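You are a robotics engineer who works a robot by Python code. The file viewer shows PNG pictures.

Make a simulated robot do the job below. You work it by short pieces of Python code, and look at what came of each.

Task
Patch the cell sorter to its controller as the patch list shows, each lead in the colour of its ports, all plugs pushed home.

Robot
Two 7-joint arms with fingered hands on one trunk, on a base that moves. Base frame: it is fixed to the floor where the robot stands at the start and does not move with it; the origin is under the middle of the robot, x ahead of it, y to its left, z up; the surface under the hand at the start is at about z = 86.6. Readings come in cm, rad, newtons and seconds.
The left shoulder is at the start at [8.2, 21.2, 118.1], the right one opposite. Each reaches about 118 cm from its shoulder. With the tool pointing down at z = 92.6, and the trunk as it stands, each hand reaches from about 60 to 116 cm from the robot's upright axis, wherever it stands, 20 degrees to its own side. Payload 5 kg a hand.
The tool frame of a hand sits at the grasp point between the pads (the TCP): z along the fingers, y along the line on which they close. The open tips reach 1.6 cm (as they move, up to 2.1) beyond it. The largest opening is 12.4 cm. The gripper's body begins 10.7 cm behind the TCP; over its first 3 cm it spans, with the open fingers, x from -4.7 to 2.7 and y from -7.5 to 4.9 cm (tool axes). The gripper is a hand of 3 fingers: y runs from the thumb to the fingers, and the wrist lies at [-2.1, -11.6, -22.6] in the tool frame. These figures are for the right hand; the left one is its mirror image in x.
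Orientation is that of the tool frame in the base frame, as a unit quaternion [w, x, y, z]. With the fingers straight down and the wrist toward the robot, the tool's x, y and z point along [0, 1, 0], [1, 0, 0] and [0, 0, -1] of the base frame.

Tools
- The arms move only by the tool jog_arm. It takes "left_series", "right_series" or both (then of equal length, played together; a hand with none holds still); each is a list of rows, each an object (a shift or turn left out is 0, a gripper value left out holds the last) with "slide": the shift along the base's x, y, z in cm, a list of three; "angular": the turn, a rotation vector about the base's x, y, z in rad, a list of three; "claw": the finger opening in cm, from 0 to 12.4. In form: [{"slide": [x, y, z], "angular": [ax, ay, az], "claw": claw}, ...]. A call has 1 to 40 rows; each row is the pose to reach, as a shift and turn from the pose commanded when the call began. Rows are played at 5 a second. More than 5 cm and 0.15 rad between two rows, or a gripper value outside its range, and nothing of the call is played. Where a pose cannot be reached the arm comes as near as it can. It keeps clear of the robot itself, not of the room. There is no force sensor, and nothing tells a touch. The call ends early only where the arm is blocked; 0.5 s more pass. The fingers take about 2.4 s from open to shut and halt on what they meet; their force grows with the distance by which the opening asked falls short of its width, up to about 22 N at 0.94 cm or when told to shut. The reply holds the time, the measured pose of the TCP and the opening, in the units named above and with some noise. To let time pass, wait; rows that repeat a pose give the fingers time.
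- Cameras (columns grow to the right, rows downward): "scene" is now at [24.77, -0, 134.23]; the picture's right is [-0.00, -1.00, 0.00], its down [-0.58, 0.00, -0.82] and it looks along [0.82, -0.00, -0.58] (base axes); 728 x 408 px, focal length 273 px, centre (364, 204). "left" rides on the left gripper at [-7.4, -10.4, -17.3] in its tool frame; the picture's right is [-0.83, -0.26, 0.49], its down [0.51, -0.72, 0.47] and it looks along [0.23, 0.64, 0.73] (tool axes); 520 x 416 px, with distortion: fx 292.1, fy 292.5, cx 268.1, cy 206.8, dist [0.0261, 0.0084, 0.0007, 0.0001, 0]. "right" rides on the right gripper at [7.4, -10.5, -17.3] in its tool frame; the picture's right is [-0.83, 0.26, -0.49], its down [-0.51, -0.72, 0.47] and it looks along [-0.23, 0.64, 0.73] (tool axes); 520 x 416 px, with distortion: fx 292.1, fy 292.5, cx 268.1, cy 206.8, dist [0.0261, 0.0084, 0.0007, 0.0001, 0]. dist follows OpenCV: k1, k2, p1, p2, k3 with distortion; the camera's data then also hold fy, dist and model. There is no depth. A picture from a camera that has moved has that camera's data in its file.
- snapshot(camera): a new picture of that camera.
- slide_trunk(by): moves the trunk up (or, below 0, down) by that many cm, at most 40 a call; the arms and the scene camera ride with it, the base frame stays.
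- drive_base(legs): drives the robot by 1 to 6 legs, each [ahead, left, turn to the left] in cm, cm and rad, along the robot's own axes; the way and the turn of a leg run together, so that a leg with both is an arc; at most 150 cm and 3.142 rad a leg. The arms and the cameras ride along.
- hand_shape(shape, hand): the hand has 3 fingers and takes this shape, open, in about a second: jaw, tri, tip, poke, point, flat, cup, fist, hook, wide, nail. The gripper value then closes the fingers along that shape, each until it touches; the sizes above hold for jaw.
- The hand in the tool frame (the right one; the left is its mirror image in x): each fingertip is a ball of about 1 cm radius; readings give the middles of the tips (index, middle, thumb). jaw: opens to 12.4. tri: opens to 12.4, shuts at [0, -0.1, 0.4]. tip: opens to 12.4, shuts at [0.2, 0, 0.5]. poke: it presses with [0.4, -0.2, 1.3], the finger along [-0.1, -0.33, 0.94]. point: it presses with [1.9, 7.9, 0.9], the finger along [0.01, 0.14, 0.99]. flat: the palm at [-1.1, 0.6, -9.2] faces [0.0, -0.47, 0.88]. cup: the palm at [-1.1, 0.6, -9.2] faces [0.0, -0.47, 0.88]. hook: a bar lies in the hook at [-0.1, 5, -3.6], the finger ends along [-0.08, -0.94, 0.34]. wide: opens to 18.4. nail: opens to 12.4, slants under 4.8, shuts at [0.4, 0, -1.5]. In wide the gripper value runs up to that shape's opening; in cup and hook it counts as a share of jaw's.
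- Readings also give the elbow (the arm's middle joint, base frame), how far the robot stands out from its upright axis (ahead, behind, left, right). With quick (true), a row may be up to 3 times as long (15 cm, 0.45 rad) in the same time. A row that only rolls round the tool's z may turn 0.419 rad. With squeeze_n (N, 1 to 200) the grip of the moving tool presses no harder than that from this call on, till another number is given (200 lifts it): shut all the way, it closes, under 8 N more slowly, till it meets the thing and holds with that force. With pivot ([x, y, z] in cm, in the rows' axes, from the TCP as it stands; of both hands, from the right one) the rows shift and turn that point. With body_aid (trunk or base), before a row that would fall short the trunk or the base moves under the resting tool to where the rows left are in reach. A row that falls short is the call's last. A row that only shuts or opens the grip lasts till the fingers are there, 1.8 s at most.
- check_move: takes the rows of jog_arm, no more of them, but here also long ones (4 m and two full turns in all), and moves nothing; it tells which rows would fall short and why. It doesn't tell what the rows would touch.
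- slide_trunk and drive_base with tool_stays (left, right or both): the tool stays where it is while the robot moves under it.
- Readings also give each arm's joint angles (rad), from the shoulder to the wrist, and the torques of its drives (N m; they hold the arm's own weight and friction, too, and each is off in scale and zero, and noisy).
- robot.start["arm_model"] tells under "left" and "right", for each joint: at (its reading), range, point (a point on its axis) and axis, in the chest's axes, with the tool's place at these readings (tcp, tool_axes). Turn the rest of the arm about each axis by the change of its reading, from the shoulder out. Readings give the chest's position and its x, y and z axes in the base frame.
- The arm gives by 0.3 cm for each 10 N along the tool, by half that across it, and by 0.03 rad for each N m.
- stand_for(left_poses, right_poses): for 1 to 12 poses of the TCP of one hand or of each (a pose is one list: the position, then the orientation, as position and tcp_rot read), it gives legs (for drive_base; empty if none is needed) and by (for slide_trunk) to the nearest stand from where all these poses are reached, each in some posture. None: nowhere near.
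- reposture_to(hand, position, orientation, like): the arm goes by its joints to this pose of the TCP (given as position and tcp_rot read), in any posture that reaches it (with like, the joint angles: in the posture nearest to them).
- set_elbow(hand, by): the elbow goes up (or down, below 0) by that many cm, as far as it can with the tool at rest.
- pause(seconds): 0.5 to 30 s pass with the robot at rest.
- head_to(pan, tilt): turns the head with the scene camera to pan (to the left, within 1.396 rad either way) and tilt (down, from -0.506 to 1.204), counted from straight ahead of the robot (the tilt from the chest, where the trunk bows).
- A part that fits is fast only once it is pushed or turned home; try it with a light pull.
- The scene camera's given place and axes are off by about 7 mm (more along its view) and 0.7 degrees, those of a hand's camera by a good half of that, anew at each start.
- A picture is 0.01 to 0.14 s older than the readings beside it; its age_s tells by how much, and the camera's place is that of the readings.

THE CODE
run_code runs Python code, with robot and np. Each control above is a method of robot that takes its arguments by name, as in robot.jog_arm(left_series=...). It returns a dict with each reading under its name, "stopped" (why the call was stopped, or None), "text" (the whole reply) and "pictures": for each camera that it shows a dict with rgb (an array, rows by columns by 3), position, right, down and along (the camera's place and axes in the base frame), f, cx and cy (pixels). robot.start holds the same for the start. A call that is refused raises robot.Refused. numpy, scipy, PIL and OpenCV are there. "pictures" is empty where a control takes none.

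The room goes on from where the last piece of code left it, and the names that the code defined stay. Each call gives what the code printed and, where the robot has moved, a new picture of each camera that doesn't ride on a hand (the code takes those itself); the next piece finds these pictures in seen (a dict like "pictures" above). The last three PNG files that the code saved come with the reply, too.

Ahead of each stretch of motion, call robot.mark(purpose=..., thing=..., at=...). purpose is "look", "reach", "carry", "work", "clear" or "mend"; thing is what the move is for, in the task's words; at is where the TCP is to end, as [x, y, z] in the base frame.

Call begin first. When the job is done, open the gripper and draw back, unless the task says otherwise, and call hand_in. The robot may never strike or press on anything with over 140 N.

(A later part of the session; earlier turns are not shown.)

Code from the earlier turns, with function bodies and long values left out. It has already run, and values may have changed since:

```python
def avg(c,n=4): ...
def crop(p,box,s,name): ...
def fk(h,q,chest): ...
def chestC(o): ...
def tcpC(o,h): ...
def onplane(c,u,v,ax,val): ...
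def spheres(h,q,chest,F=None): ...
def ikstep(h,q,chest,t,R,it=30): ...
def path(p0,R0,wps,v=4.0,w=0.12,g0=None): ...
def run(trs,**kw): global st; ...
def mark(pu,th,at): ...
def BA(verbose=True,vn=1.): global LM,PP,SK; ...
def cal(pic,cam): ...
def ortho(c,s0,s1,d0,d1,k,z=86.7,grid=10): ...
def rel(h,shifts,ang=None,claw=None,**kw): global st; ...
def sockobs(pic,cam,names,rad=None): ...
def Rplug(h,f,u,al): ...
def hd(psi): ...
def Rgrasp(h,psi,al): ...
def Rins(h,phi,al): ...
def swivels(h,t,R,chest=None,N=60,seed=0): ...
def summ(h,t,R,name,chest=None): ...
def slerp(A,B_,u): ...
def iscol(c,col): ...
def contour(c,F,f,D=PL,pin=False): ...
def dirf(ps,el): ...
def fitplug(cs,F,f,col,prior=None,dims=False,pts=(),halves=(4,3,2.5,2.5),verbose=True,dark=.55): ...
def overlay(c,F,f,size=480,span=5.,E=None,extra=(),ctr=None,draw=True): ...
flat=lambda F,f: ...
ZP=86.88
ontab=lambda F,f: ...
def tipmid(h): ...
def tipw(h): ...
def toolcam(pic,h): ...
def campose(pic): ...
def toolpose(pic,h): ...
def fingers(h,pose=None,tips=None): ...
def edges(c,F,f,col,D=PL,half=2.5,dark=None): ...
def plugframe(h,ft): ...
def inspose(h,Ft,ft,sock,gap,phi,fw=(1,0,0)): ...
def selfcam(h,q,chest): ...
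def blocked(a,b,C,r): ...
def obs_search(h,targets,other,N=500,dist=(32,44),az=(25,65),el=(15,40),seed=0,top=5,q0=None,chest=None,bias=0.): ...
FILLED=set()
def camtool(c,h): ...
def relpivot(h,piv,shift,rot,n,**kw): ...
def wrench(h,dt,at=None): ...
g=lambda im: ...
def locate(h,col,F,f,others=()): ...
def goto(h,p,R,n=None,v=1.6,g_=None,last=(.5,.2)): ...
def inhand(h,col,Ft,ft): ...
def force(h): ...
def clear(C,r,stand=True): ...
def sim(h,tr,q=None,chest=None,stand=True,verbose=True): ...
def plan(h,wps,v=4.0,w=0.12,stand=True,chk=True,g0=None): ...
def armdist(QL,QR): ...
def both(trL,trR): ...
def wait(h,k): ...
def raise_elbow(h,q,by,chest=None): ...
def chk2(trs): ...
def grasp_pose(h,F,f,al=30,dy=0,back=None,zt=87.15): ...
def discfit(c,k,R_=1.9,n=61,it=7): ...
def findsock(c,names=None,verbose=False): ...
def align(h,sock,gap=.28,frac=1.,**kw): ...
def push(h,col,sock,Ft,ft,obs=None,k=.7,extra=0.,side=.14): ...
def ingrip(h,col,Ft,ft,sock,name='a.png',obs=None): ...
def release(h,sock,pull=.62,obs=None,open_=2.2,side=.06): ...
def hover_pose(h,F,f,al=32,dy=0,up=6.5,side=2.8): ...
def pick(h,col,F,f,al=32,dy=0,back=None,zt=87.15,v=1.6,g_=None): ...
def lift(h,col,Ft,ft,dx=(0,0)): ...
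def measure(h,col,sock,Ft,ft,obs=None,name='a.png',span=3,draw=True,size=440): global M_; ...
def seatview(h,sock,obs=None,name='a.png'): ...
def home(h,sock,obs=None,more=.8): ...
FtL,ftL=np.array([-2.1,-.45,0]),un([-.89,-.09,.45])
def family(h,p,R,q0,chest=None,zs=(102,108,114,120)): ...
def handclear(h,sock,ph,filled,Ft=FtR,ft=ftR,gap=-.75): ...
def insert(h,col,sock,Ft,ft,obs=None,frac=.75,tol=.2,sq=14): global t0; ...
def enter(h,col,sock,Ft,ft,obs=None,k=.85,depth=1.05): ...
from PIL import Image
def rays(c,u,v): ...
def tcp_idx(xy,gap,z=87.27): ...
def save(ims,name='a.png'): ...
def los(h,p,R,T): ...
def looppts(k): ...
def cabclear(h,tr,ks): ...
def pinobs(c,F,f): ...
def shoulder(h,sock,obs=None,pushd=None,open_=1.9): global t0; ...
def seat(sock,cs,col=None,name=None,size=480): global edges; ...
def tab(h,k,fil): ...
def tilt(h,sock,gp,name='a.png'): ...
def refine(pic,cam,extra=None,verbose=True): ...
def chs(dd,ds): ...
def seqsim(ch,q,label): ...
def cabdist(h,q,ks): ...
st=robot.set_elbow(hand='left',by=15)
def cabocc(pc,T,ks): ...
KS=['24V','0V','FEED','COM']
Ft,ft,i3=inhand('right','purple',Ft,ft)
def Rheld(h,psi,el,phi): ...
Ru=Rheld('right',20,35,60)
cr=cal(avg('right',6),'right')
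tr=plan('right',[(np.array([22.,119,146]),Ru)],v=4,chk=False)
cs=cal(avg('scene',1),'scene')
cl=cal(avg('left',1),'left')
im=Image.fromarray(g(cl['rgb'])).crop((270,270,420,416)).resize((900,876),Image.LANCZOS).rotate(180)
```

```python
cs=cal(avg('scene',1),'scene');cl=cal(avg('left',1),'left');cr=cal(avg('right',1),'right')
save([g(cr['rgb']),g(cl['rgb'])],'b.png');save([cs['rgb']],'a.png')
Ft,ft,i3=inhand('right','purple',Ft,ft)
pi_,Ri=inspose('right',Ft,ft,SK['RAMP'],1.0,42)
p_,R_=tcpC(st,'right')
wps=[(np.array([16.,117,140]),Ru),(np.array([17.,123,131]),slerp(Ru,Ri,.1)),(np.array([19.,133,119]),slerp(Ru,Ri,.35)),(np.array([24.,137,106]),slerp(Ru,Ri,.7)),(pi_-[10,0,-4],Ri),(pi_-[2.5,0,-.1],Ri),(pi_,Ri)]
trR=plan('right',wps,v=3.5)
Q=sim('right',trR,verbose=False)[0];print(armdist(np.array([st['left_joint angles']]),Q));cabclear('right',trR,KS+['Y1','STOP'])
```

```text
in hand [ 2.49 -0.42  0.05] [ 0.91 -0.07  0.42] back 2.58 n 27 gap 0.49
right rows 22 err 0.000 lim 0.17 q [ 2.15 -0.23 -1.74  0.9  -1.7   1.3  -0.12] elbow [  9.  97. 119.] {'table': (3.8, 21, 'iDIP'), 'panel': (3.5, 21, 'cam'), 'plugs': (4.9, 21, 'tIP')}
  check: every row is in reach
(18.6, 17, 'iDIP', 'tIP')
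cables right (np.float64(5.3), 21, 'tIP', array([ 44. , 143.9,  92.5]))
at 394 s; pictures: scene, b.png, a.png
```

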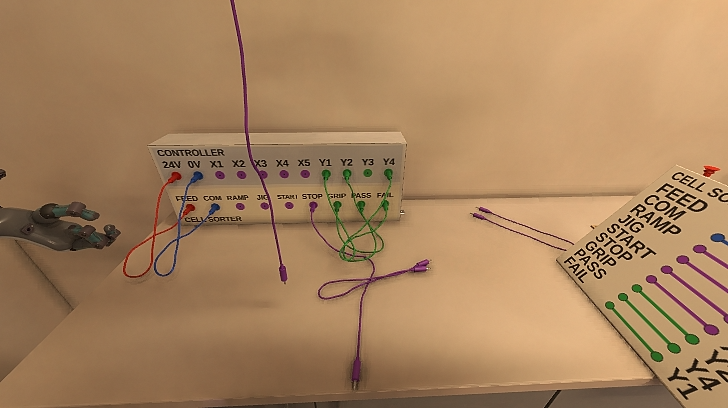

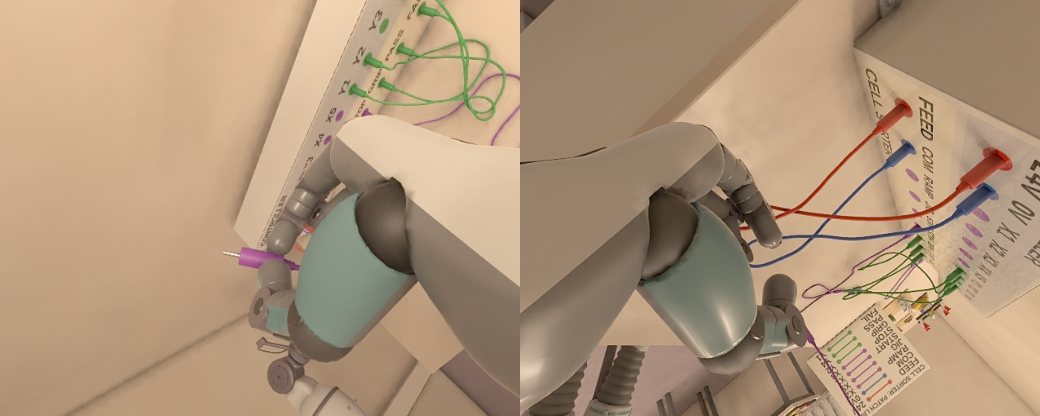

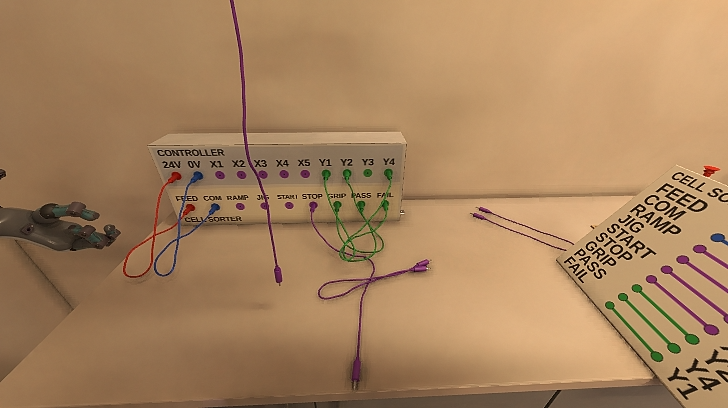

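```python
wps[0]=(np.array([14.5,116.5,140]),Ru);wps[1]=(np.array([15.,121,132]),slerp(Ru,Ri,.1));wps[2]=(np.array([17.,132,119]),slerp(Ru,Ri,.35))
p_,R_=tcpC(st,'right')
t1=path(p_,R_,wps[:1],1.6,.12,g0=0)
trR=t1+path(*wps[0],wps[1:],3.2,.12,g0=0)
sim('right',trR)
mark('carry','purple plug to RAMP',pi_)
run({'right':trR},squeeze_n=9)
Ft,ft,i3=inhand('right','purple',Ft,ft)
Ft,ft=measure('right','purple','RAMP',Ft,ft)
save([g(M_['cs'][0]['rgb']),g(M_['cs'][1]['rgb'])],'b.png')
```

```text
right rows 28 err 0.000 lim 0.17 q [ 2.15 -0.23 -1.74  0.9  -1.69  1.3  -0.12] elbow [  9.  97. 119.] {'table': (3.8, 27, 'iDIP'), 'panel': (3.5, 27, 'cam'), 'plugs': (4.9, 27, 'tIP')}
right miss [-0.22 -0.14 -0.  ] rot [-0.15 -0.   -0.23]
right p [ 42.86 137.22  91.63] z [ 0.42  0.58 -0.7 ] x [ 0.9  -0.33  0.27] gap 0.48 q [ 2.11 -0.22 -1.64  0.91 -1.8   1.37 -0.11] elb [  8.85  96.21 117.21]
in hand [ 2.54 -0.43 -0.01] [ 0.92 -0.06  0.39] back 2.58 n 28 gap 0.48
socks [5, 4] n [28, 24] pin [2, 4] TIP [-1.23 -0.16 -0.11] (body only [-1.23 -0.19 -0.07] ) dir [-0.89 -2.02] in tool [ 2.46 -0.33  0.16] [ 0.9  -0.04  0.43] gap 0.48
at 400 s; pictures: scene, a.png, b.png
```

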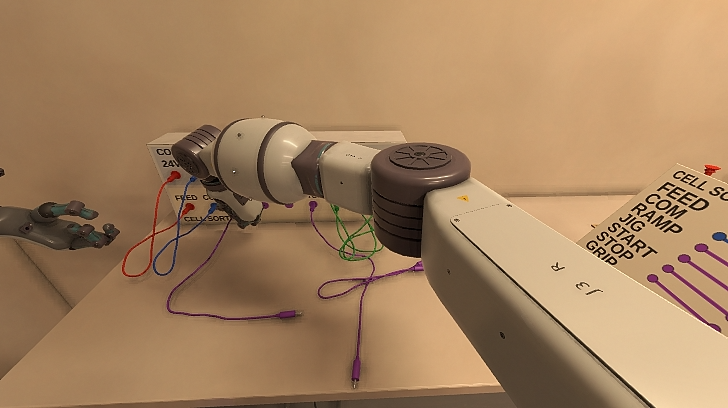

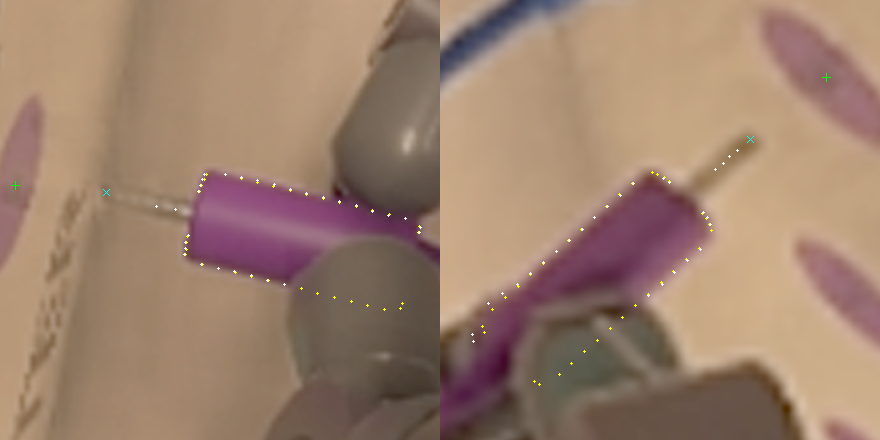

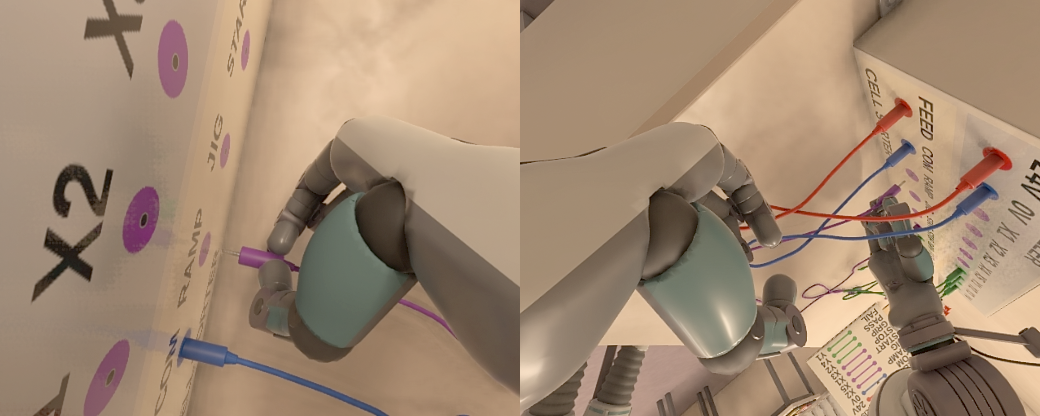

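```python
p2,R2=inspose('right',Ft,ft,SK['RAMP'],-1.1,42)
Q,em,w=sim('right',[(p2,R2,0)])
if w['panel'][0]>.6:
    Ft,ft,ok=insert('right','purple','RAMP',Ft,ft)
    print(ok)
```

```text
right rows 1 err 0.000 lim 0.16 q [ 2.1  -0.24 -1.65  0.83 -1.81  1.33 -0.17] elbow [  8.  97. 117.] {'table': (3.8, 0, 'iDIP'), 'panel': (2.0, 0, 'tIP'), 'plugs': (4.6, 0, 'tIP')}
moved [0.92 0.   0.17] asked [0.87 0.12 0.02] rot [-0.1  -1.68  0.63] gap 0.48  
socks [5, 1] n [28, 22] pin [3, 6] TIP [-0.35 -0.08  0.03] (body only [-0.34 -0.11  0.05] ) dir [0.13 0.55] in tool [ 2.48 -0.35  0.15] [ 0.9  -0.05  0.43] gap 0.48
moved [ 1.17  0.29 -0.02] asked [ 1.4   0.07 -0.02] rot [0.15 0.18 0.1 ] gap 0.5  
force [ 5.79  1.19 -1.5 ] j7 0.00
face [-0.59  0.02 -0.01] dir [-1.63  1.52] back 2.39 n [27, 21] gap 0.5
gap 1.83 [[0.49, 1.9, -1.42], [-1.27, -0.4, -5.8], [0.26, -2.03, -1.57]] None
regrip shift [-1.24  0.23 -0.23]
moved [-1.32  0.27 -0.29] asked [-1.24  0.23 -0.23] rot [-0.02 -0.23 -0.09] gap 1.67  
gap 0.59 [[0.6, 1.04, -1.51], [-1.23, -0.44, -6.02], [0.31, -1.53, -1.73]] None
moved [ 1.13 -0.05  0.03] asked [ 1.39 -0.1   0.  ] rot [ 0.    0.05 -0.09] gap 0.41  
force [10.91  1.02 -2.66] j7 0.05
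True
at 407 s; pictures: scene, a.png, b.png, c.png
```

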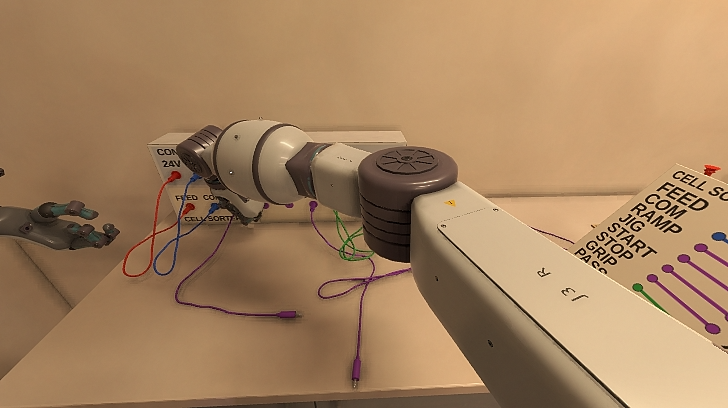

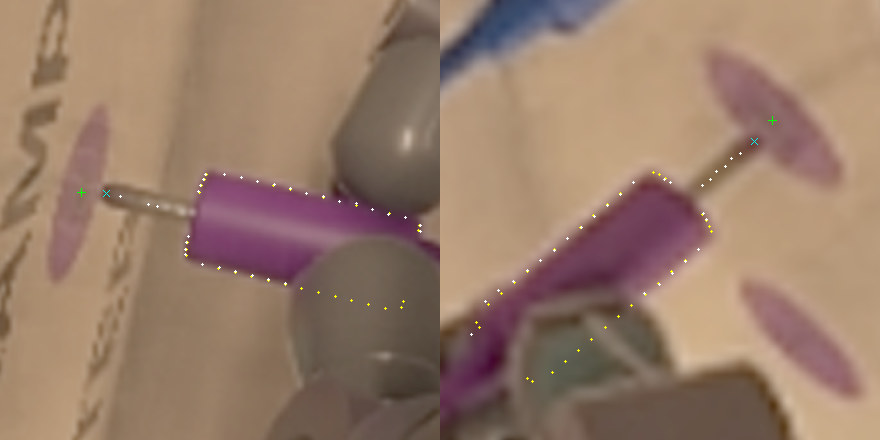

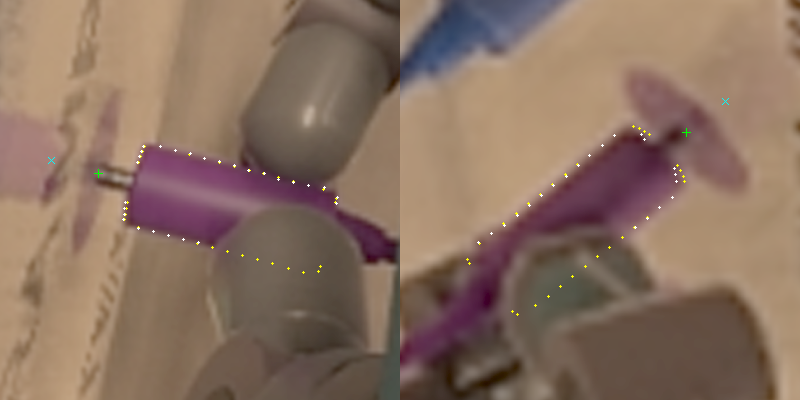

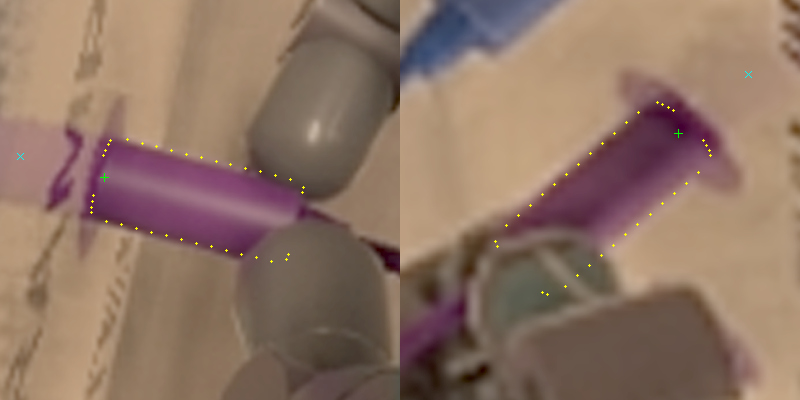

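```python
cs_=[refine(avg(k,5),k) for k in('right','left')];pose=camtool(cs_[0],'right')
for c in cs_:c['occ']=fingers('right',pose)
save(seat('RAMP',cs_,size=440),'a.png')
save([g(overlay(c,SK['RAMP'],np.array([1.,0,0]),span=2.6,ctr=SK['RAMP']-[1.3,0,0],size=480,draw=False)) for c in cs_],'b.png')
```

```text
right ['X2', 'X3', 'JIG', 'START'] shift [ 0.01  0.02 -0.16] [-0.07  0.03  0.07] res 0.76
left ['X2', 'X4'] shift [ 0.02  0.04 -0.09] [-0.04  0.04 -0.05] res 0.22
RAMP gap -0.77 rear edge pts 0
at 407 s; pictures: a.png, b.png
```

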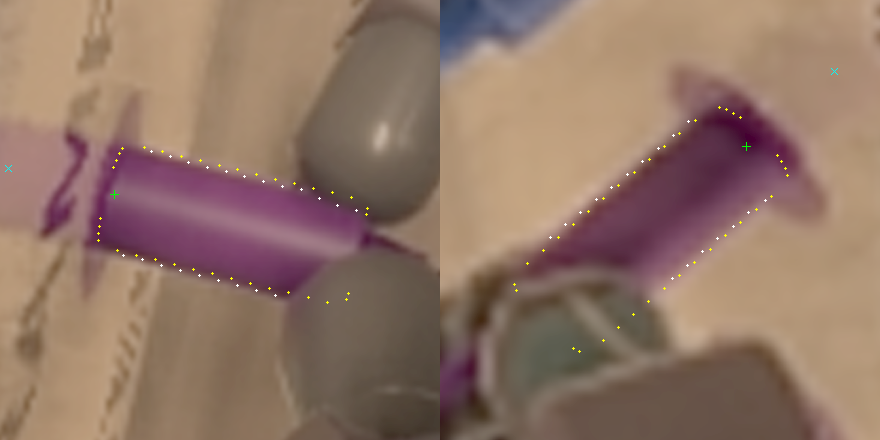

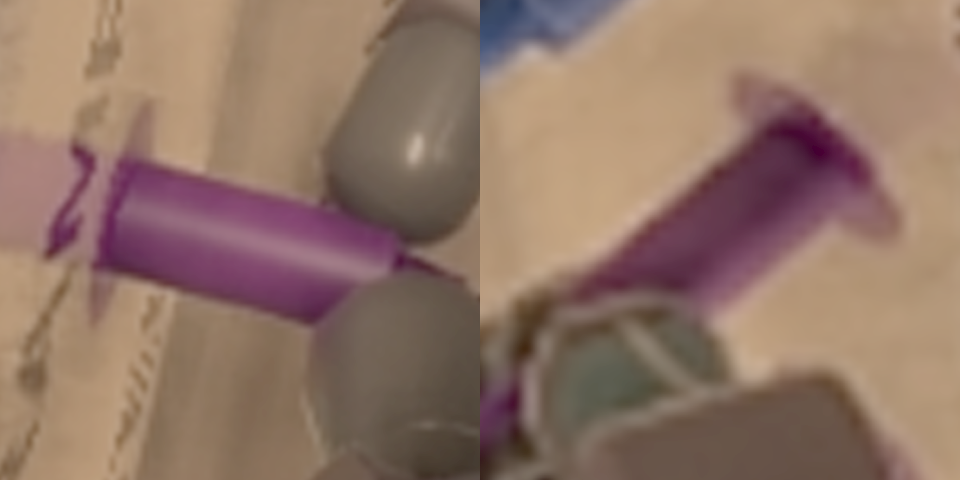

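```python
save(release('right','RAMP',pull=.55,side=.06))
cs=cal(avg('scene',6),'scene')
P=onplane(cs,296,314,2,ZP);print(P)
FB,fB=fitplug([cs],P,hd(-88),'purple',prior=ontab,halves=(4,3,2.5))
save([ortho(cs,75,155,-4,50,12,grid=5)],'b.png')
hov,Rr=hover_pose('left',FB,fB);pG,RG=grasp_pose('left',FB,fB,al=32)
pl_,Rl_=tcpC(st,'left')
trL=plan('left',[(np.array([19.,140,102]),slerp(Rl_,Rr,.5),2.4),(hov,Rr,2.4)],chk=False)
Q1=sim('left',trL,verbose=False)[0]
tr2=path(hov,Rr,[(pG,RG),(pG+[0,0,4],RG)],2,.1,g0=2.4);Q2=sim('left',tr2,q=Q1[-1])[0]
for ph in (45,55,65):
    pi_,Ri=inspose('left',FtL,ftL,SK['X2'],1.0,ph)
    tr3=path(pG+[0,0,4],RG,[(np.array([19.,123,98]),slerp(RG,Ri,.35)),(np.array([29.,131,104]),slerp(RG,Ri,.8)),(pi_-[6,0,-.8],slerp(RG,Ri,.95)),(pi_-[2.5,0,-.1],Ri),(pi_+[2,0,0],Ri)],4,.12,g0=0)
    Q3=sim('left',tr3,q=Q2[-1])[0];print(ph,handclear('left','X2',ph,FILLED,FtL,ftL),'%.1f'%cabdist('left',Q3[-1],KS))
    if ph==55:qL=Q3[-1]
oth=[spheres('left',qL,chestC(st))]
out=obs_search('right',[SK['X2']-[.6,0,0]],oth,N=2500,az=(35,72),el=(5,42),dist=(30,44),top=0)
KG=['Y1','Y2','STOP','GRIP']
good=[o for o in out if cabdist('right',o[3],KG)>3 and o[4]['vis']>1 and o[4]['ad']>6]
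for o in good[:6]: print('%.2f'%o[0],o[1],o[3],{k:(float(v) if k!='uv' else v) for k,v in o[4].items()})
```

```text
moved [-0.18 -0.15  0.03] asked [-0.55  0.06  0.  ] rot [-0.15 -0.13  0.19] gap 0.28  
force [-1.15 -1.16 -3.66] j7 -0.02
gap 2.29 [[0.53, 2.04, -1.4], [-1.22, -0.47, -5.81], [0.22, -2.13, -1.59]] None
RAMP gap 0.03 rear edge pts 2
[ 14.89 116.06  86.88]
F [ 14.97 116.33  86.88] psi -89.6 el 0.0 sd [0.04 0.02 0.02] [1.28 0.57] n [34] off [-0.08] rms 0.39 
left rows 15 err 0.000 lim 0.06 q [ 1.18  1.23 -0.77  2.46  0.87 -1.01  1.43] elbow [-21. 170. 104.] {}
left rows 8 err 0.000 lim 0.07 q [ 1.18  1.18 -0.8   2.38  0.84 -0.98  1.38] elbow [-20. 169. 103.] {'table': (0.6, 4, 'tIP')}
left rows 17 err 0.000 lim 0.12 q [ 1.67  0.76 -0.71  1.52  1.06 -1.77  2.46] elbow [ -1. 156. 105.] {'table': (5.4, 0, 'mDIP'), 'panel': (1.5, 16, 'tIP'), 'plugs': (3.1, 16, 'iPIP')}
45 45: 3.2 iPIP / cable 3.3 iPIP 3.5
left rows 17 err 0.000 lim 0.13 q [ 1.64  0.8  -0.68  1.49  1.21 -1.66  2.47] elbow [ -2. 158. 104.] {'table': (5.4, 0, 'mDIP'), 'panel': (1.5, 16, 'tIP'), 'plugs': (2.0, 16, 'iMCP')}
55 55: 2.2 iMCP / cable 2.0 iMCP 2.5
left rows 17 err 0.000 lim 0.13 q [ 1.61  0.83 -0.67  1.47  1.37 -1.56  2.47] elbow [ -4. 159. 104.] {'table': (5.4, 0, 'mDIP'), 'panel': (1.5, 16, 'tIP'), 'plugs': (0.7, 16, 'iMCP')}
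65 65: 1.1 iMCP / cable 0.7 iMCP 1.1
2.77 [ 34.93 126.61 102.89] [ 2.14  0.33 -1.56  1.7  -1.94  1.04 -0.09] {'az': 53.0, 'el': 37.0, 'D': 30.0, 'cl': 8.3, 'm': 0.73, 'sc': 9.5, 'ad': 7.5, 'vis': 1.2, 'ang': 0.51, 'uv': [[130.0, 250.0]]}
3.07 [ 32.64 126.63 101.9 ] [ 2.11  0.38 -1.61  1.84 -2.22  0.92  0.16] {'az': 48.0, 'el': 28.0, 'D': 32.0, 'cl': 10.6, 'm': 0.64, 'sc': 8.5, 'ad': 9.4, 'vis': 1.7, 'ang': 0.63, 'uv': [[129.0, 236.0]]}
3.12 [ 33.55 129.45 101.89] [ 2.14  0.35 -1.68  1.76 -2.25  0.75 -0.25] {'az': 43.0, 'el': 32.0, 'D': 30.0, 'cl': 8.9, 'm': 0.62, 'sc': 10.2, 'ad': 6.5, 'vis': 1.3, 'ang': 0.92, 'uv': [[172.0, 171.0]]}
3.14 [ 32.56 130.64  99.02] [ 2.07  0.25 -1.71  1.84 -2.59  1.02  0.65] {'az': 37.0, 'el': 19.0, 'D': 31.0, 'cl': 7.4, 'm': 0.27, 'sc': 5.8, 'ad': 7.6, 'vis': 2.2, 'ang': 0.7, 'uv': [[124.0, 240.0]]}
3.15 [ 29.18 131.26 105.05] [ 2.05  0.34 -1.47  1.78 -1.91  0.9  -0.07] {'az': 46.0, 'el': 35.0, 'D': 31.0, 'cl': 13.9, 'm': 0.73, 'sc': 9.6, 'ad': 7.9, 'vis': 1.2, 'ang': 0.71, 'uv': [[116.0, 148.0]]}
3.23 [ 32.68 127.03  98.21] [ 1.99  0.4  -1.62  1.86 -2.5   0.82  0.43] {'az': 49.0, 'el': 16.0, 'D': 32.0, 'cl': 6.4, 'm': 0.36, 'sc': 7.6, 'ad': 9.8, 'vis': 2.5, 'ang': 0.75, 'uv': [[112.0, 256.0]]}
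at 410 s; pictures: scene, a.png, b.png
```

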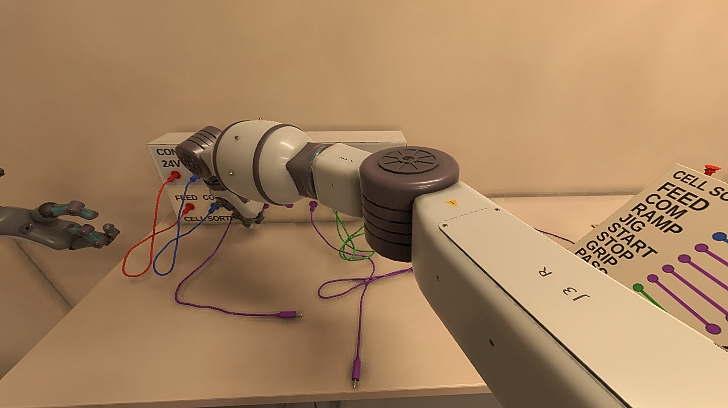

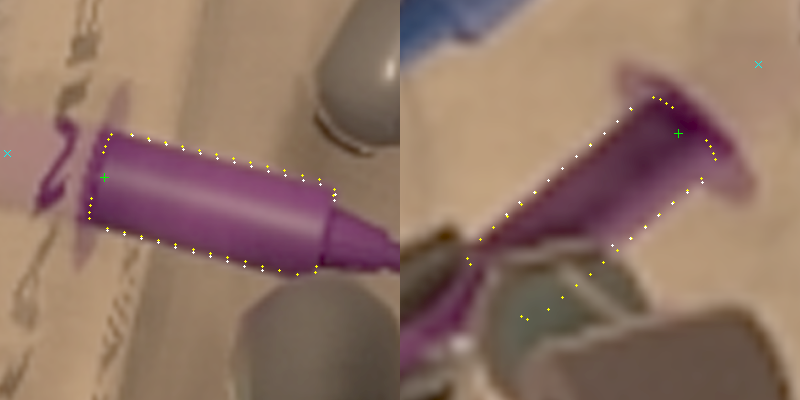

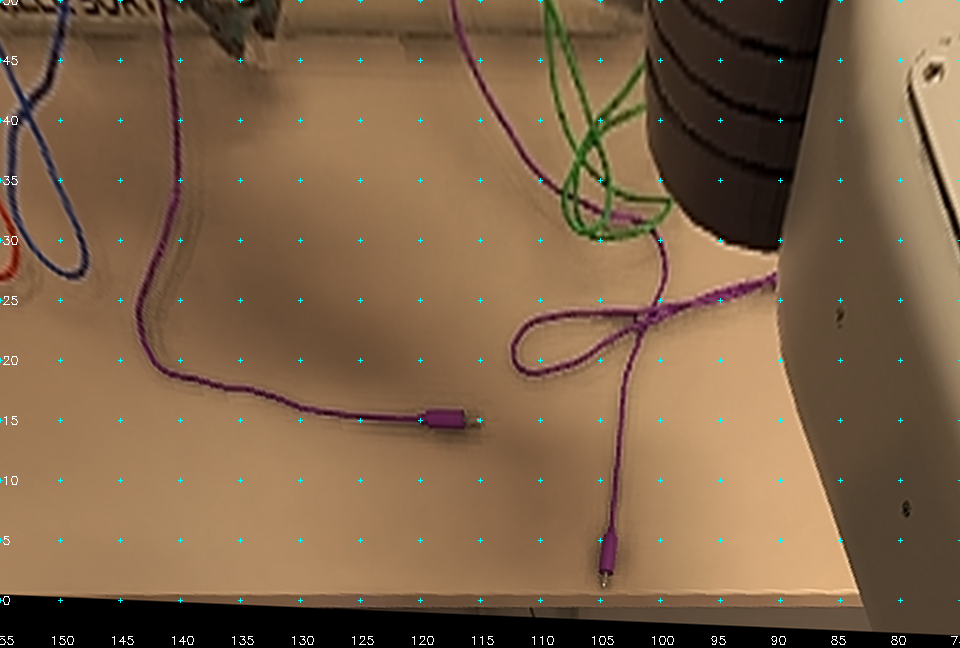

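```python
qR=np.array(st['right_joint angles']);ch=chestC(st);pR,RR=fk('right',qR,ch)[:2]
for psi in (-30,-45,-55,-65,-80):
  for al in (32,24):
    pc,Rc=grasp_pose('right',np.array([28.5,86,ZP]),hd(psi),al=al)
    tr=path(pR,RR,[(np.array([30.,120,105]),RR),(pc+[0,5,10],Rc),(pc,Rc)],4,.12,g0=2.4)
    Q,em,w=sim('right',tr,verbose=False)
    s_=''
    for by in (0,10):
        q=raise_elbow('right',Q[-1],by);q,er=ikstep('right',q,ch,pc,Rc,30)
        s_+=' | err %.3f q %s z %.0f selfcam %.1f'%(er,q.round(2),fk('right',q,ch)[2][3][2],selfcam('right',q,ch))
    print(psi,al,s_)
PH=(-15,-5,5,15,45,55)
base=set(FILLED)
tab('left','JIG',base);tab('left','JIG',base|{'X2'});tab('right','JIG',base|{'X2'})
tab('left','START',base|{'X2','JIG'});tab('right','START',base|{'X2','JIG'});tab('left','START',base|{'X2'})
```

```text
-30 32  | err 0.000 q [ 2.25  0.41 -2.04  1.79 -1.82  1.92  0.46] z 122 selfcam 4.2 | err 0.000 q [ 2.49  0.25 -2.37  1.79 -1.59  1.62  0.5 ] z 132 selfcam 4.7
-30 24  | err 0.000 q [ 2.24  0.44 -1.99  1.75 -1.74  1.91  0.34] z 122 selfcam 5.1 | err 0.000 q [ 2.48  0.29 -2.33  1.75 -1.51  1.62  0.36] z 132 selfcam 5.7
-45 32  | err 0.000 q [ 2.24  0.35 -2.04  1.64 -1.63  1.96  0.61] z 122 selfcam 3.0 | err 0.000 q [ 2.47  0.18 -2.38  1.64 -1.38  1.66  0.59] z 132 selfcam 3.8
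-45 24  | err 0.000 q [ 2.22  0.39 -1.98  1.61 -1.58  1.95  0.51] z 121 selfcam 3.8 | err 0.000 q [ 2.46  0.24 -2.34  1.61 -1.33  1.66  0.47] z 131 selfcam 4.7
-55 32  | err 0.000 q [ 2.24  0.31 -2.05  1.53 -1.51  1.96  0.7 ] z 122 selfcam 2.3 | err 0.000 q [ 2.48  0.13 -2.44  1.53 -1.21  1.65  0.64] z 132 selfcam 3.5
-55 24  | err 0.000 q [ 2.21  0.36 -1.98  1.52 -1.48  1.96  0.61] z 121 selfcam 3.0 | err 0.000 q [ 2.45  0.2  -2.36  1.52 -1.19  1.66  0.54] z 131 selfcam 4.2
-65 32  | err 0.000 q [ 2.24  0.28 -2.08  1.43 -1.38  1.95  0.79] z 122 selfcam 1.6 | err 0.000 q [ 2.48  0.07 -2.51  1.43 -1.04  1.64  0.67] z 132 selfcam 3.2
-65 24  | err 0.000 q [ 2.21  0.33 -1.99  1.42 -1.36  1.96  0.71] z 121 selfcam 2.2 | err 0.000 q [ 2.45  0.16 -2.41  1.42 -1.05  1.67  0.6 ] z 131 selfcam 3.6
-80 32  | err 0.000 q [ 2.24  0.23 -2.12  1.27 -1.19  1.95  0.91] z 122 selfcam 0.6 | err 0.000 q [ 2.44  0.04 -2.55  1.27 -0.85  1.69  0.75] z 130 selfcam 2.3
-80 24  | err 0.000 q [ 2.2   0.31 -2.    1.29 -1.21  1.95  0.86] z 120 selfcam 1.0 | err 0.000 q [ 2.44  0.12 -2.48  1.29 -0.84  1.67  0.68] z 130 selfcam 2.8
left JIG [] -15: 3.0 iDIP / cable 3.5 iDIP | -5: 2.2 iDIP / cable 2.8 iDIP | 5: 1.5 iDIP / cable 2.1 iDIP | 15: 1.0 iDIP / cable 1.4 mPIP | 45: -0.9 iPIP / cable -0.9 iPIP | 55: -0.4 iPIP / cable -0.5 iPIP
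left JIG ['X2'] -15: 2.4 iMCP / cable 1.8 mMCP | -5: 1.2 iMCP / cable 0.4 iMCP | 5: 0.5 iMCP / cable -0.7 iMCP | 15: 0.8 iMCP / cable -0.7 mMCP | 45: -0.9 iPIP / cable -2.2 palm2 | 55: -0.4 iPIP / cable -1.5 thbase
right JIG ['X2'] -15: 0.4 tIP / cable -2.6 palm2 | -5: 0.9 tIP / cable -1.1 palm2 | 5: 0.2 thbase / cable -1.6 thbase | 15: 0.4 thbase / cable -0.8 thbase | 45: 3.6 tMCP / cable 3.4 tMCP | 55: 4.2 iMCP / cable 4.1 iMCP
left START ['JIG', 'X2'] -15: 0.4 tIP / cable 0.0 palm1 | -5: 0.9 tIP / cable 1.8 tIP | 5: 1.5 iDIP / cable 2.1 iDIP | 15: 1.0 iDIP / cable 1.4 mPIP | 45: -0.9 iPIP / cable -0.9 iPIP | 55: -0.4 iPIP / cable -0.5 iPIP
right START ['JIG', 'X2'] -15: 0.4 tIP / cable -0.0 palm1 | -5: 0.9 tIP / cable 1.8 tIP | 5: 1.5 tIP / cable 2.0 iDIP | 15: 1.0 iDIP / cable 1.4 mPIP | 45: -0.8 iPIP / cable -1.0 iPIP | 55: -0.3 iPIP / cable -0.5 iPIP
left START ['X2'] -15: 0.4 tIP / cable 0.0 palm1 | -5: 0.9 tIP / cable 1.8 tIP | 5: 1.6 tIP / cable 2.4 tIP | 15: 2.3 tIP / cable 3.2 tIP | 45: 4.1 palm2 / cable 2.3 palm2 | 55: 3.7 palm2 / cable 1.3 palm2
at 410 s; pictures: none, as the robot has not moved
```

```python
obR=good[1][1:3]
WR=(obR[0]+[0,-11,8],obR[1])
p_,R_=tcpC(st,'right')
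trR=plan('right',[(p_-4.5*R_[:,2],R_,2.4),(np.array([36.,126,104]),slerp(R_,WR[1],.5),2.4),(WR[0],WR[1],2.4)],chk=False)
hov,Rr=hover_pose('left',FB,fB,side=2.5,up=6)
trL=wait('left',1)+plan('left',[(np.array([22.,141,102]),slerp(Rl_,Rr,.5),2.4),(hov,Rr,2.4)],chk=False)
cabclear('left',trL,KS+['RAMP']);cabclear('right',trR,KG)
ad=armdist(sim('left',trL+tr2,verbose=False)[0],sim('right',trR,verbose=False)[0]);print(ad)
chk2({'left':trL,'right':trR})
```

```text
right rows 9 err 0.000 lim 0.20 q [ 2.16  0.6  -1.5   1.95 -2.02  0.96 -0.03] elbow [  3.  58. 120.] {'table': (4.9, 0, 'iDIP'), 'panel': (3.0, 0, 'tIP'), 'plugs': (2.4, 0, 'mDIP')}
left rows 15 err 0.000 lim 0.07 q [ 1.2   1.23 -0.8   2.45  0.86 -1.    1.43] elbow [-21. 170. 105.] {}
cables left (np.float64(5.4), 4, 'iDIP', array([ 35.  , 151.39,  96.5 ]))
cables right (np.float64(6.4), 5, 'iPIP', array([ 38.  , 111.48, 100.  ]))
(16.0, 23, 'iMCP', 'mDIP')
check: every row is in reach
left
at 410 s; pictures: scene
```

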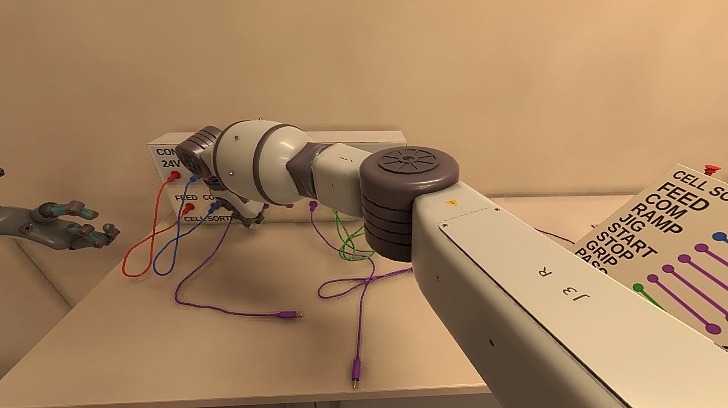

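```python
mark('reach','purple lead plug (for X2)',pG)
run({'left':trL,'right':trR})
F,f,i0=locate('left','purple',FB,fB)
cl=cal(avg('left',8),'left'); cr=cal(avg('right'),'right'); cT=cl
save([g(i0)],'a.png');save([g(cl['rgb']),g(cr['rgb'])],'b.png')
save([g(ortho(cl,78,116,14,36,25,z=86.8,grid=5))],'c.png')
```

```text
left miss [-0.12  0.01  0.02] rot [ 0.23 -0.02  0.2 ]
right miss [ 0.06  0.14 -0.1 ] rot [-0.19 -0.04  0.05]
left p [ 12.49 118.15  91.7 ] z [ 0.01 -0.53 -0.85] x [-0.01  0.85 -0.53] gap 2.44 q [ 1.2   1.22 -0.8   2.45  0.85 -1.    1.44] elb [-20.92 169.76 104.48]
right p [ 32.71 115.77 109.8 ] z [ 0.38  0.9  -0.21] x [ 0.83 -0.23  0.51] gap 2.41 q [ 2.14  0.59 -1.49  1.94 -2.02  0.97 -0.04] elb [  3.27  58.42 119.06]
F [ 15.01 116.25  86.88] psi -90.8 el 0.1 sd [0.02 0.01 0.02] [0.67 0.56] n [24] off [-0.13] rms 0.21
at 413 s; pictures: scene, a.png, b.png, c.png
```

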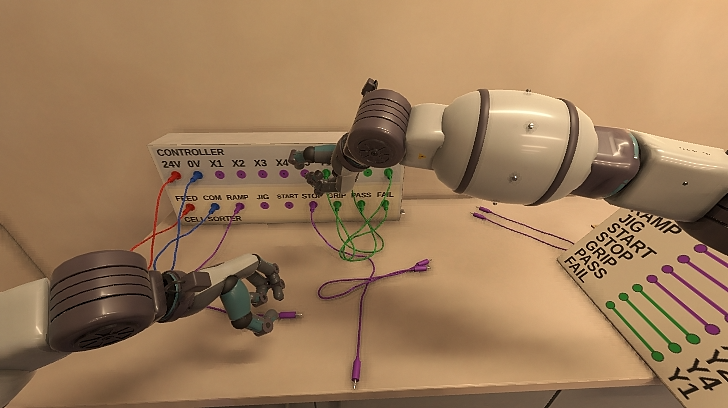

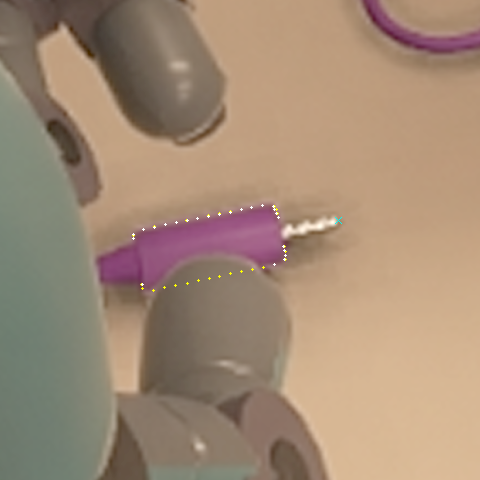

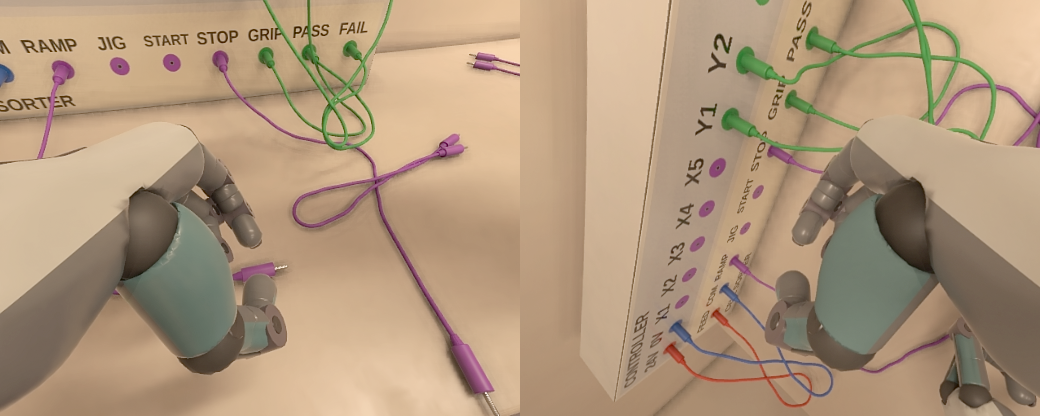

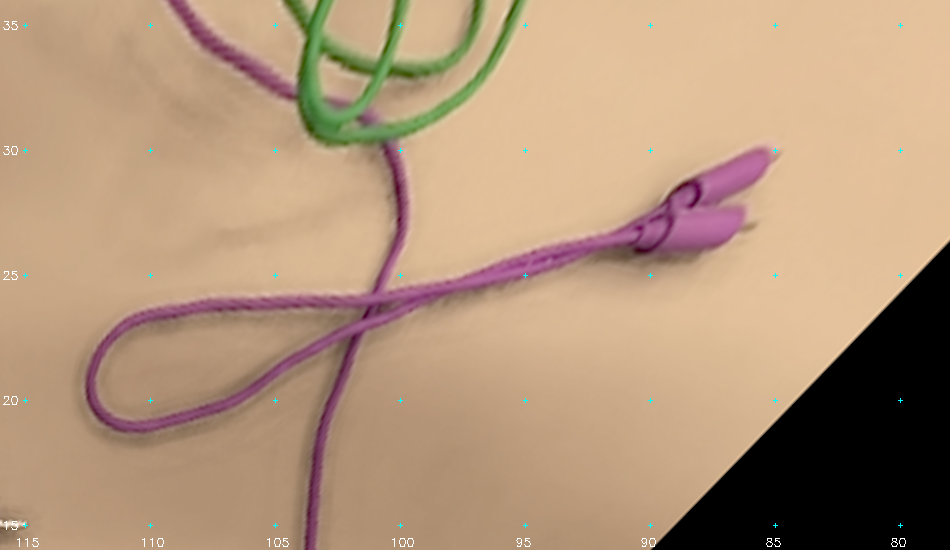

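```python
crop(cT,(360,120,480,215),9,'c.png')
Ft,ft,i1=pick('left','purple',F,f)
cT2=cal(avg('left',8),'left')
pi_,Ri=inspose('left',Ft,ft,SK['X2'],1.0,48)
mark('carry','purple plug to X2',pi_)
Ft,ft,i2=lift('left','purple',Ft,ft)
save([g(i1),g(i2)],'a.png')
pi_,Ri=inspose('left',Ft,ft,SK['X2'],1.0,48)
p_,R_=tcpC(st,'left')
trL=plan('left',[(np.array([20.,124,98]),slerp(R_,Ri,.35)),(np.array([30.,132,104]),slerp(R_,Ri,.8)),(pi_-[6,0,-.8],slerp(R_,Ri,.95)),(pi_-[2.5,0,-.1],Ri),(pi_,Ri)])
tl=plan('right',[obR],v=3,chk=False)
trR=wait('right',len(trL)-len(tl)+1)+tl
ad=armdist(sim('left',trL,verbose=False)[0],sim('right',trR,verbose=False)[0]);print(ad);cabclear('left',trL,KS)
```

```text
left rows 3 err 0.000 lim 0.17 q [ 1.14  1.17 -0.85  2.34  0.78 -0.91  1.36] elbow [-21. 169. 102.] {'table': (0.6, 2, 'tIP')}
moved [ 2.77 -0.17 -6.06] asked [ 2.71 -0.05 -6.04] rot [-0.05  0.16 -1.67] gap 2.44  
tips off [ 0.01 -0.03  0.1 ] [[-0.48, 2.24, -1.49], [1.23, -0.33, -5.71], [-0.27, -2.28, -1.71]]
gap 0.5 [[-0.58, 1.14, -1.37], [1.25, -0.41, -6.49], [-0.29, -1.53, -1.65]] None
F [ 14.66 116.28  86.88] psi -94.5 el -0.2 sd [0.02 0.01 0.02] [0.63 0.57] n [26] off [-0.07] rms 0.69 
in tool [-2.07 -0.49  0.03] [-0.85 -0.06  0.53] back 2.26
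moved [-0.04 -0.07  3.9 ] asked [0 0 4] rot [0. 0. 0.] gap 0.46  
in hand [-2.06 -0.53  0.06] [-0.86 -0.08  0.51] back 2.26 n 26 gap 0.46
left rows 16 err 0.000 lim 0.15 q [ 1.61  0.82 -0.69  1.62  1.09 -1.69  2.55] elbow [ -4. 159. 104.] {'table': (5.3, 0, 'mDIP'), 'panel': (3.7, 15, 'tIP'), 'plugs': (3.6, 15, 'iPIP')}
  check: every row is in reach
right rows 5 err 0.000 lim 0.59 q [ 2.04  0.38 -1.55  1.83 -2.24  0.97  0.12] elbow [  7.  68. 115.] {}
(11.2, 16, 'tMCP', 'tIP')
cables left (np.float64(3.5), 15, 'iPIP', array([ 41.  , 145.69, 102.  ]))
at 418 s; pictures: scene, c.png, a.png
```

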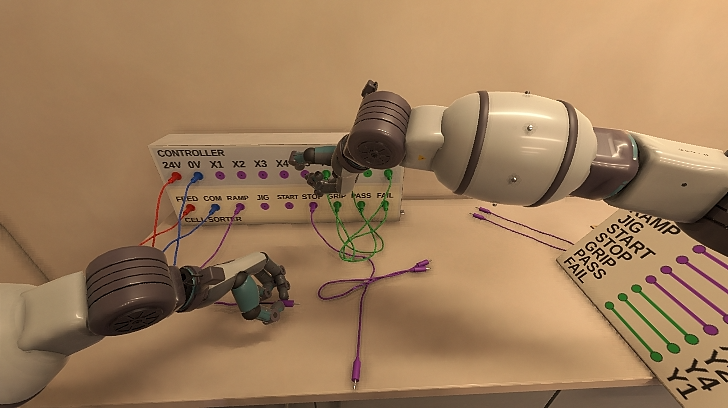

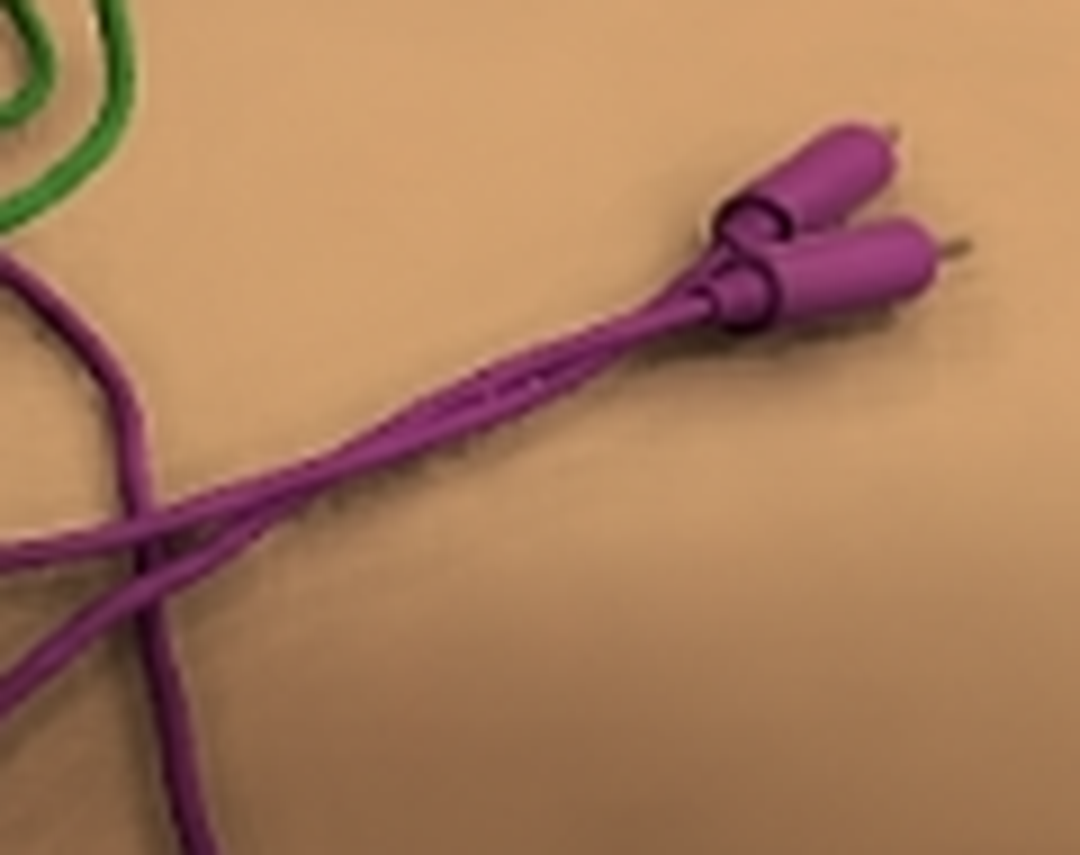

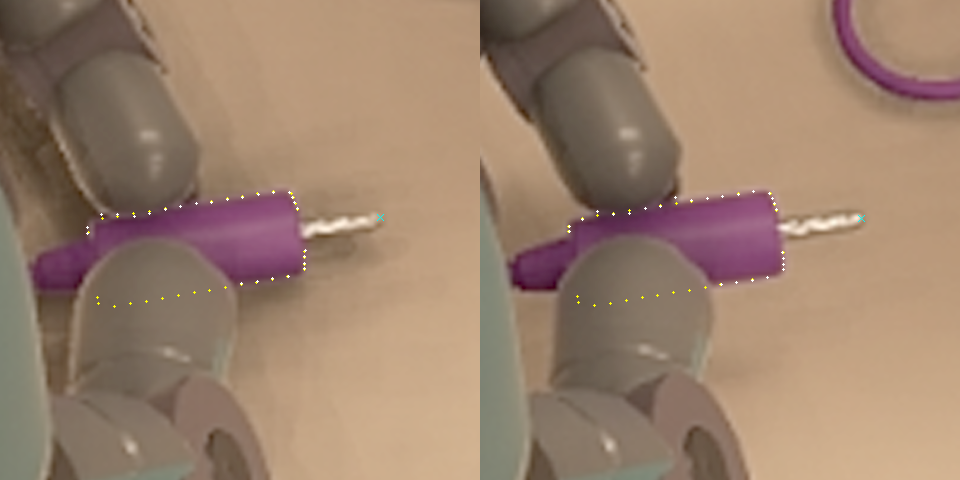

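```python
run({'left':trL,'right':trR},squeeze_n=8)
Ft,ft,i3=inhand('left','purple',Ft,ft)
Ft,ft=measure('left','purple','X2',Ft,ft)
save([g(M_['cs'][0]['rgb']),g(M_['cs'][1]['rgb'])],'b.png')
```

```text
left miss [ 0.13  0.05 -0.08] rot [ 0.09 -0.    0.21]
right miss [-0.04  0.14  0.17] rot [-0.07 -0.11 -0.03]
left p [ 43.69 133.86 101.54] z [ 0.51 -0.61 -0.61] x [-0.86 -0.43 -0.29] gap 0.45 q [ 1.62  0.83 -0.71  1.62  1.09 -1.69  2.56] elb [ -3.52 158.94 104.18]
right p [ 32.6  126.76 102.07] z [ 0.38  0.9  -0.21] x [ 0.83 -0.23  0.51] gap 2.41 q [ 2.05  0.38 -1.54  1.84 -2.23  0.97  0.12] elb [  7.53  68.13 114.96]
in hand [-2.12 -0.52 -0.02] [-0.88 -0.08  0.47] back 2.25 n 17 gap 0.45
socks [4, 6] n [17, 24] pin [4, 4] TIP [-0.96  0.09 -0.01] (body only [-0.95  0.06  0.04] ) dir [3.07 0.32] in tool [-2.03 -0.36  0.21] [-0.88 -0.05  0.47] gap 0.45
at 422 s; pictures: scene, a.png, b.png
```

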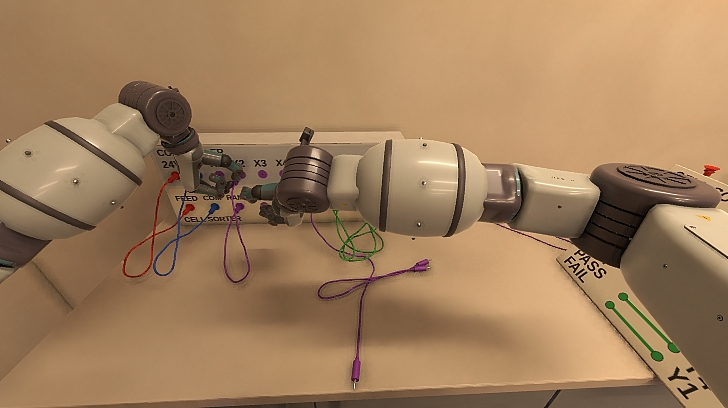

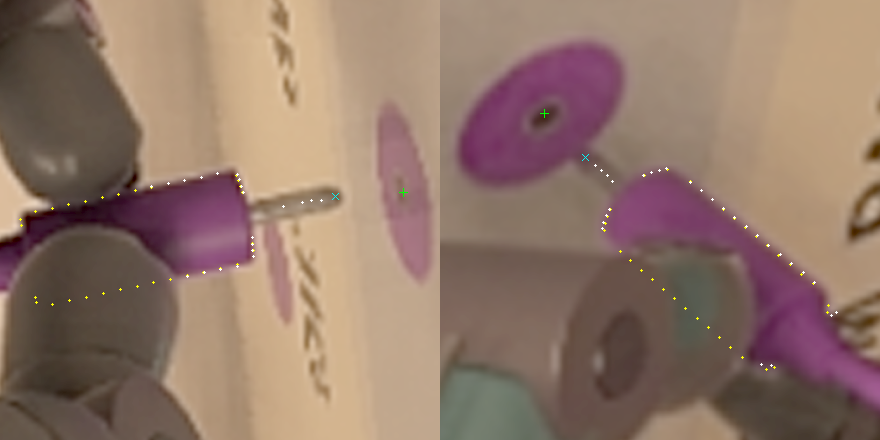

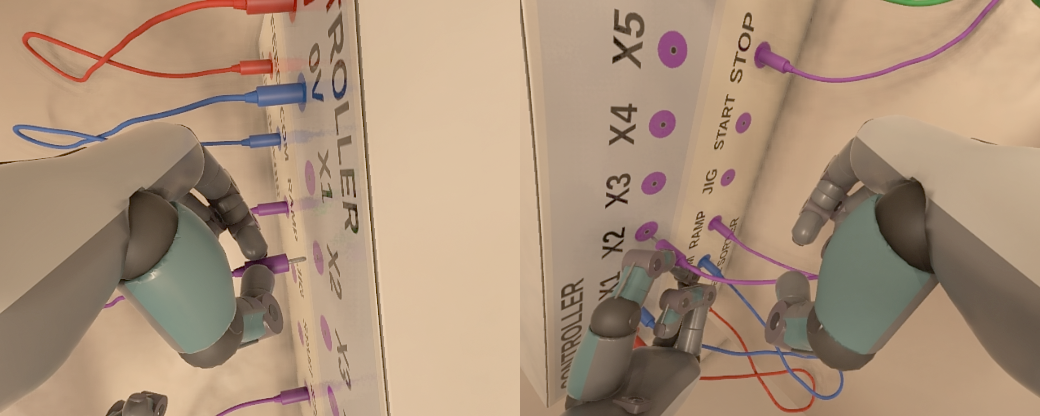

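```python
Ft,ft,ok=insert('left','purple','X2',Ft,ft)
print(ok)
```

```text
moved [0.42 0.06 0.1 ] asked [0.55 0.03 0.02] rot [ 0.08 -0.07 -2.54] gap 0.42  
socks [3, 5] n [17, 23] pin [6, 1] TIP [-0.42  0.07  0.09] (body only [-0.42  0.1   0.11] ) dir [0.59 1.66] in tool [-2.05 -0.4   0.18] [-0.89 -0.07  0.46] gap 0.42
moved [ 1.36 -0.16  0.03] asked [ 1.47 -0.06 -0.07] rot [ 0.06 -0.08  0.05] gap 0.43  
force [3.63 1.34 0.13] j7 0.12
face [-0.7   0.01 -0.06] dir [1.9  2.62] back 2.04 n [15, 17] gap 0.43
gap 1.91 [[-0.51, 2.03, -1.38], [1.29, -0.48, -5.76], [-0.24, -1.95, -1.67]] None
regrip shift [-1.59 -0.43 -0.16]
moved [-1.58 -0.37 -0.16] asked [-1.59 -0.43 -0.16] rot [ 0.02 -0.06  0.15] gap 1.56  
gap 0.33 [[-0.88, 1.12, -1.35], [1.29, -0.44, -6.49], [-0.28, -1.43, -1.68]] None
moved [1.11 0.08 0.09] asked [1.5 0.1 0. ] rot [0.03 0.37 0.31] gap 0.15  
force [13.02 -0.48  1.68] j7 -0.11
True
at 430 s; pictures: scene, a.png, b.png, c.png
```

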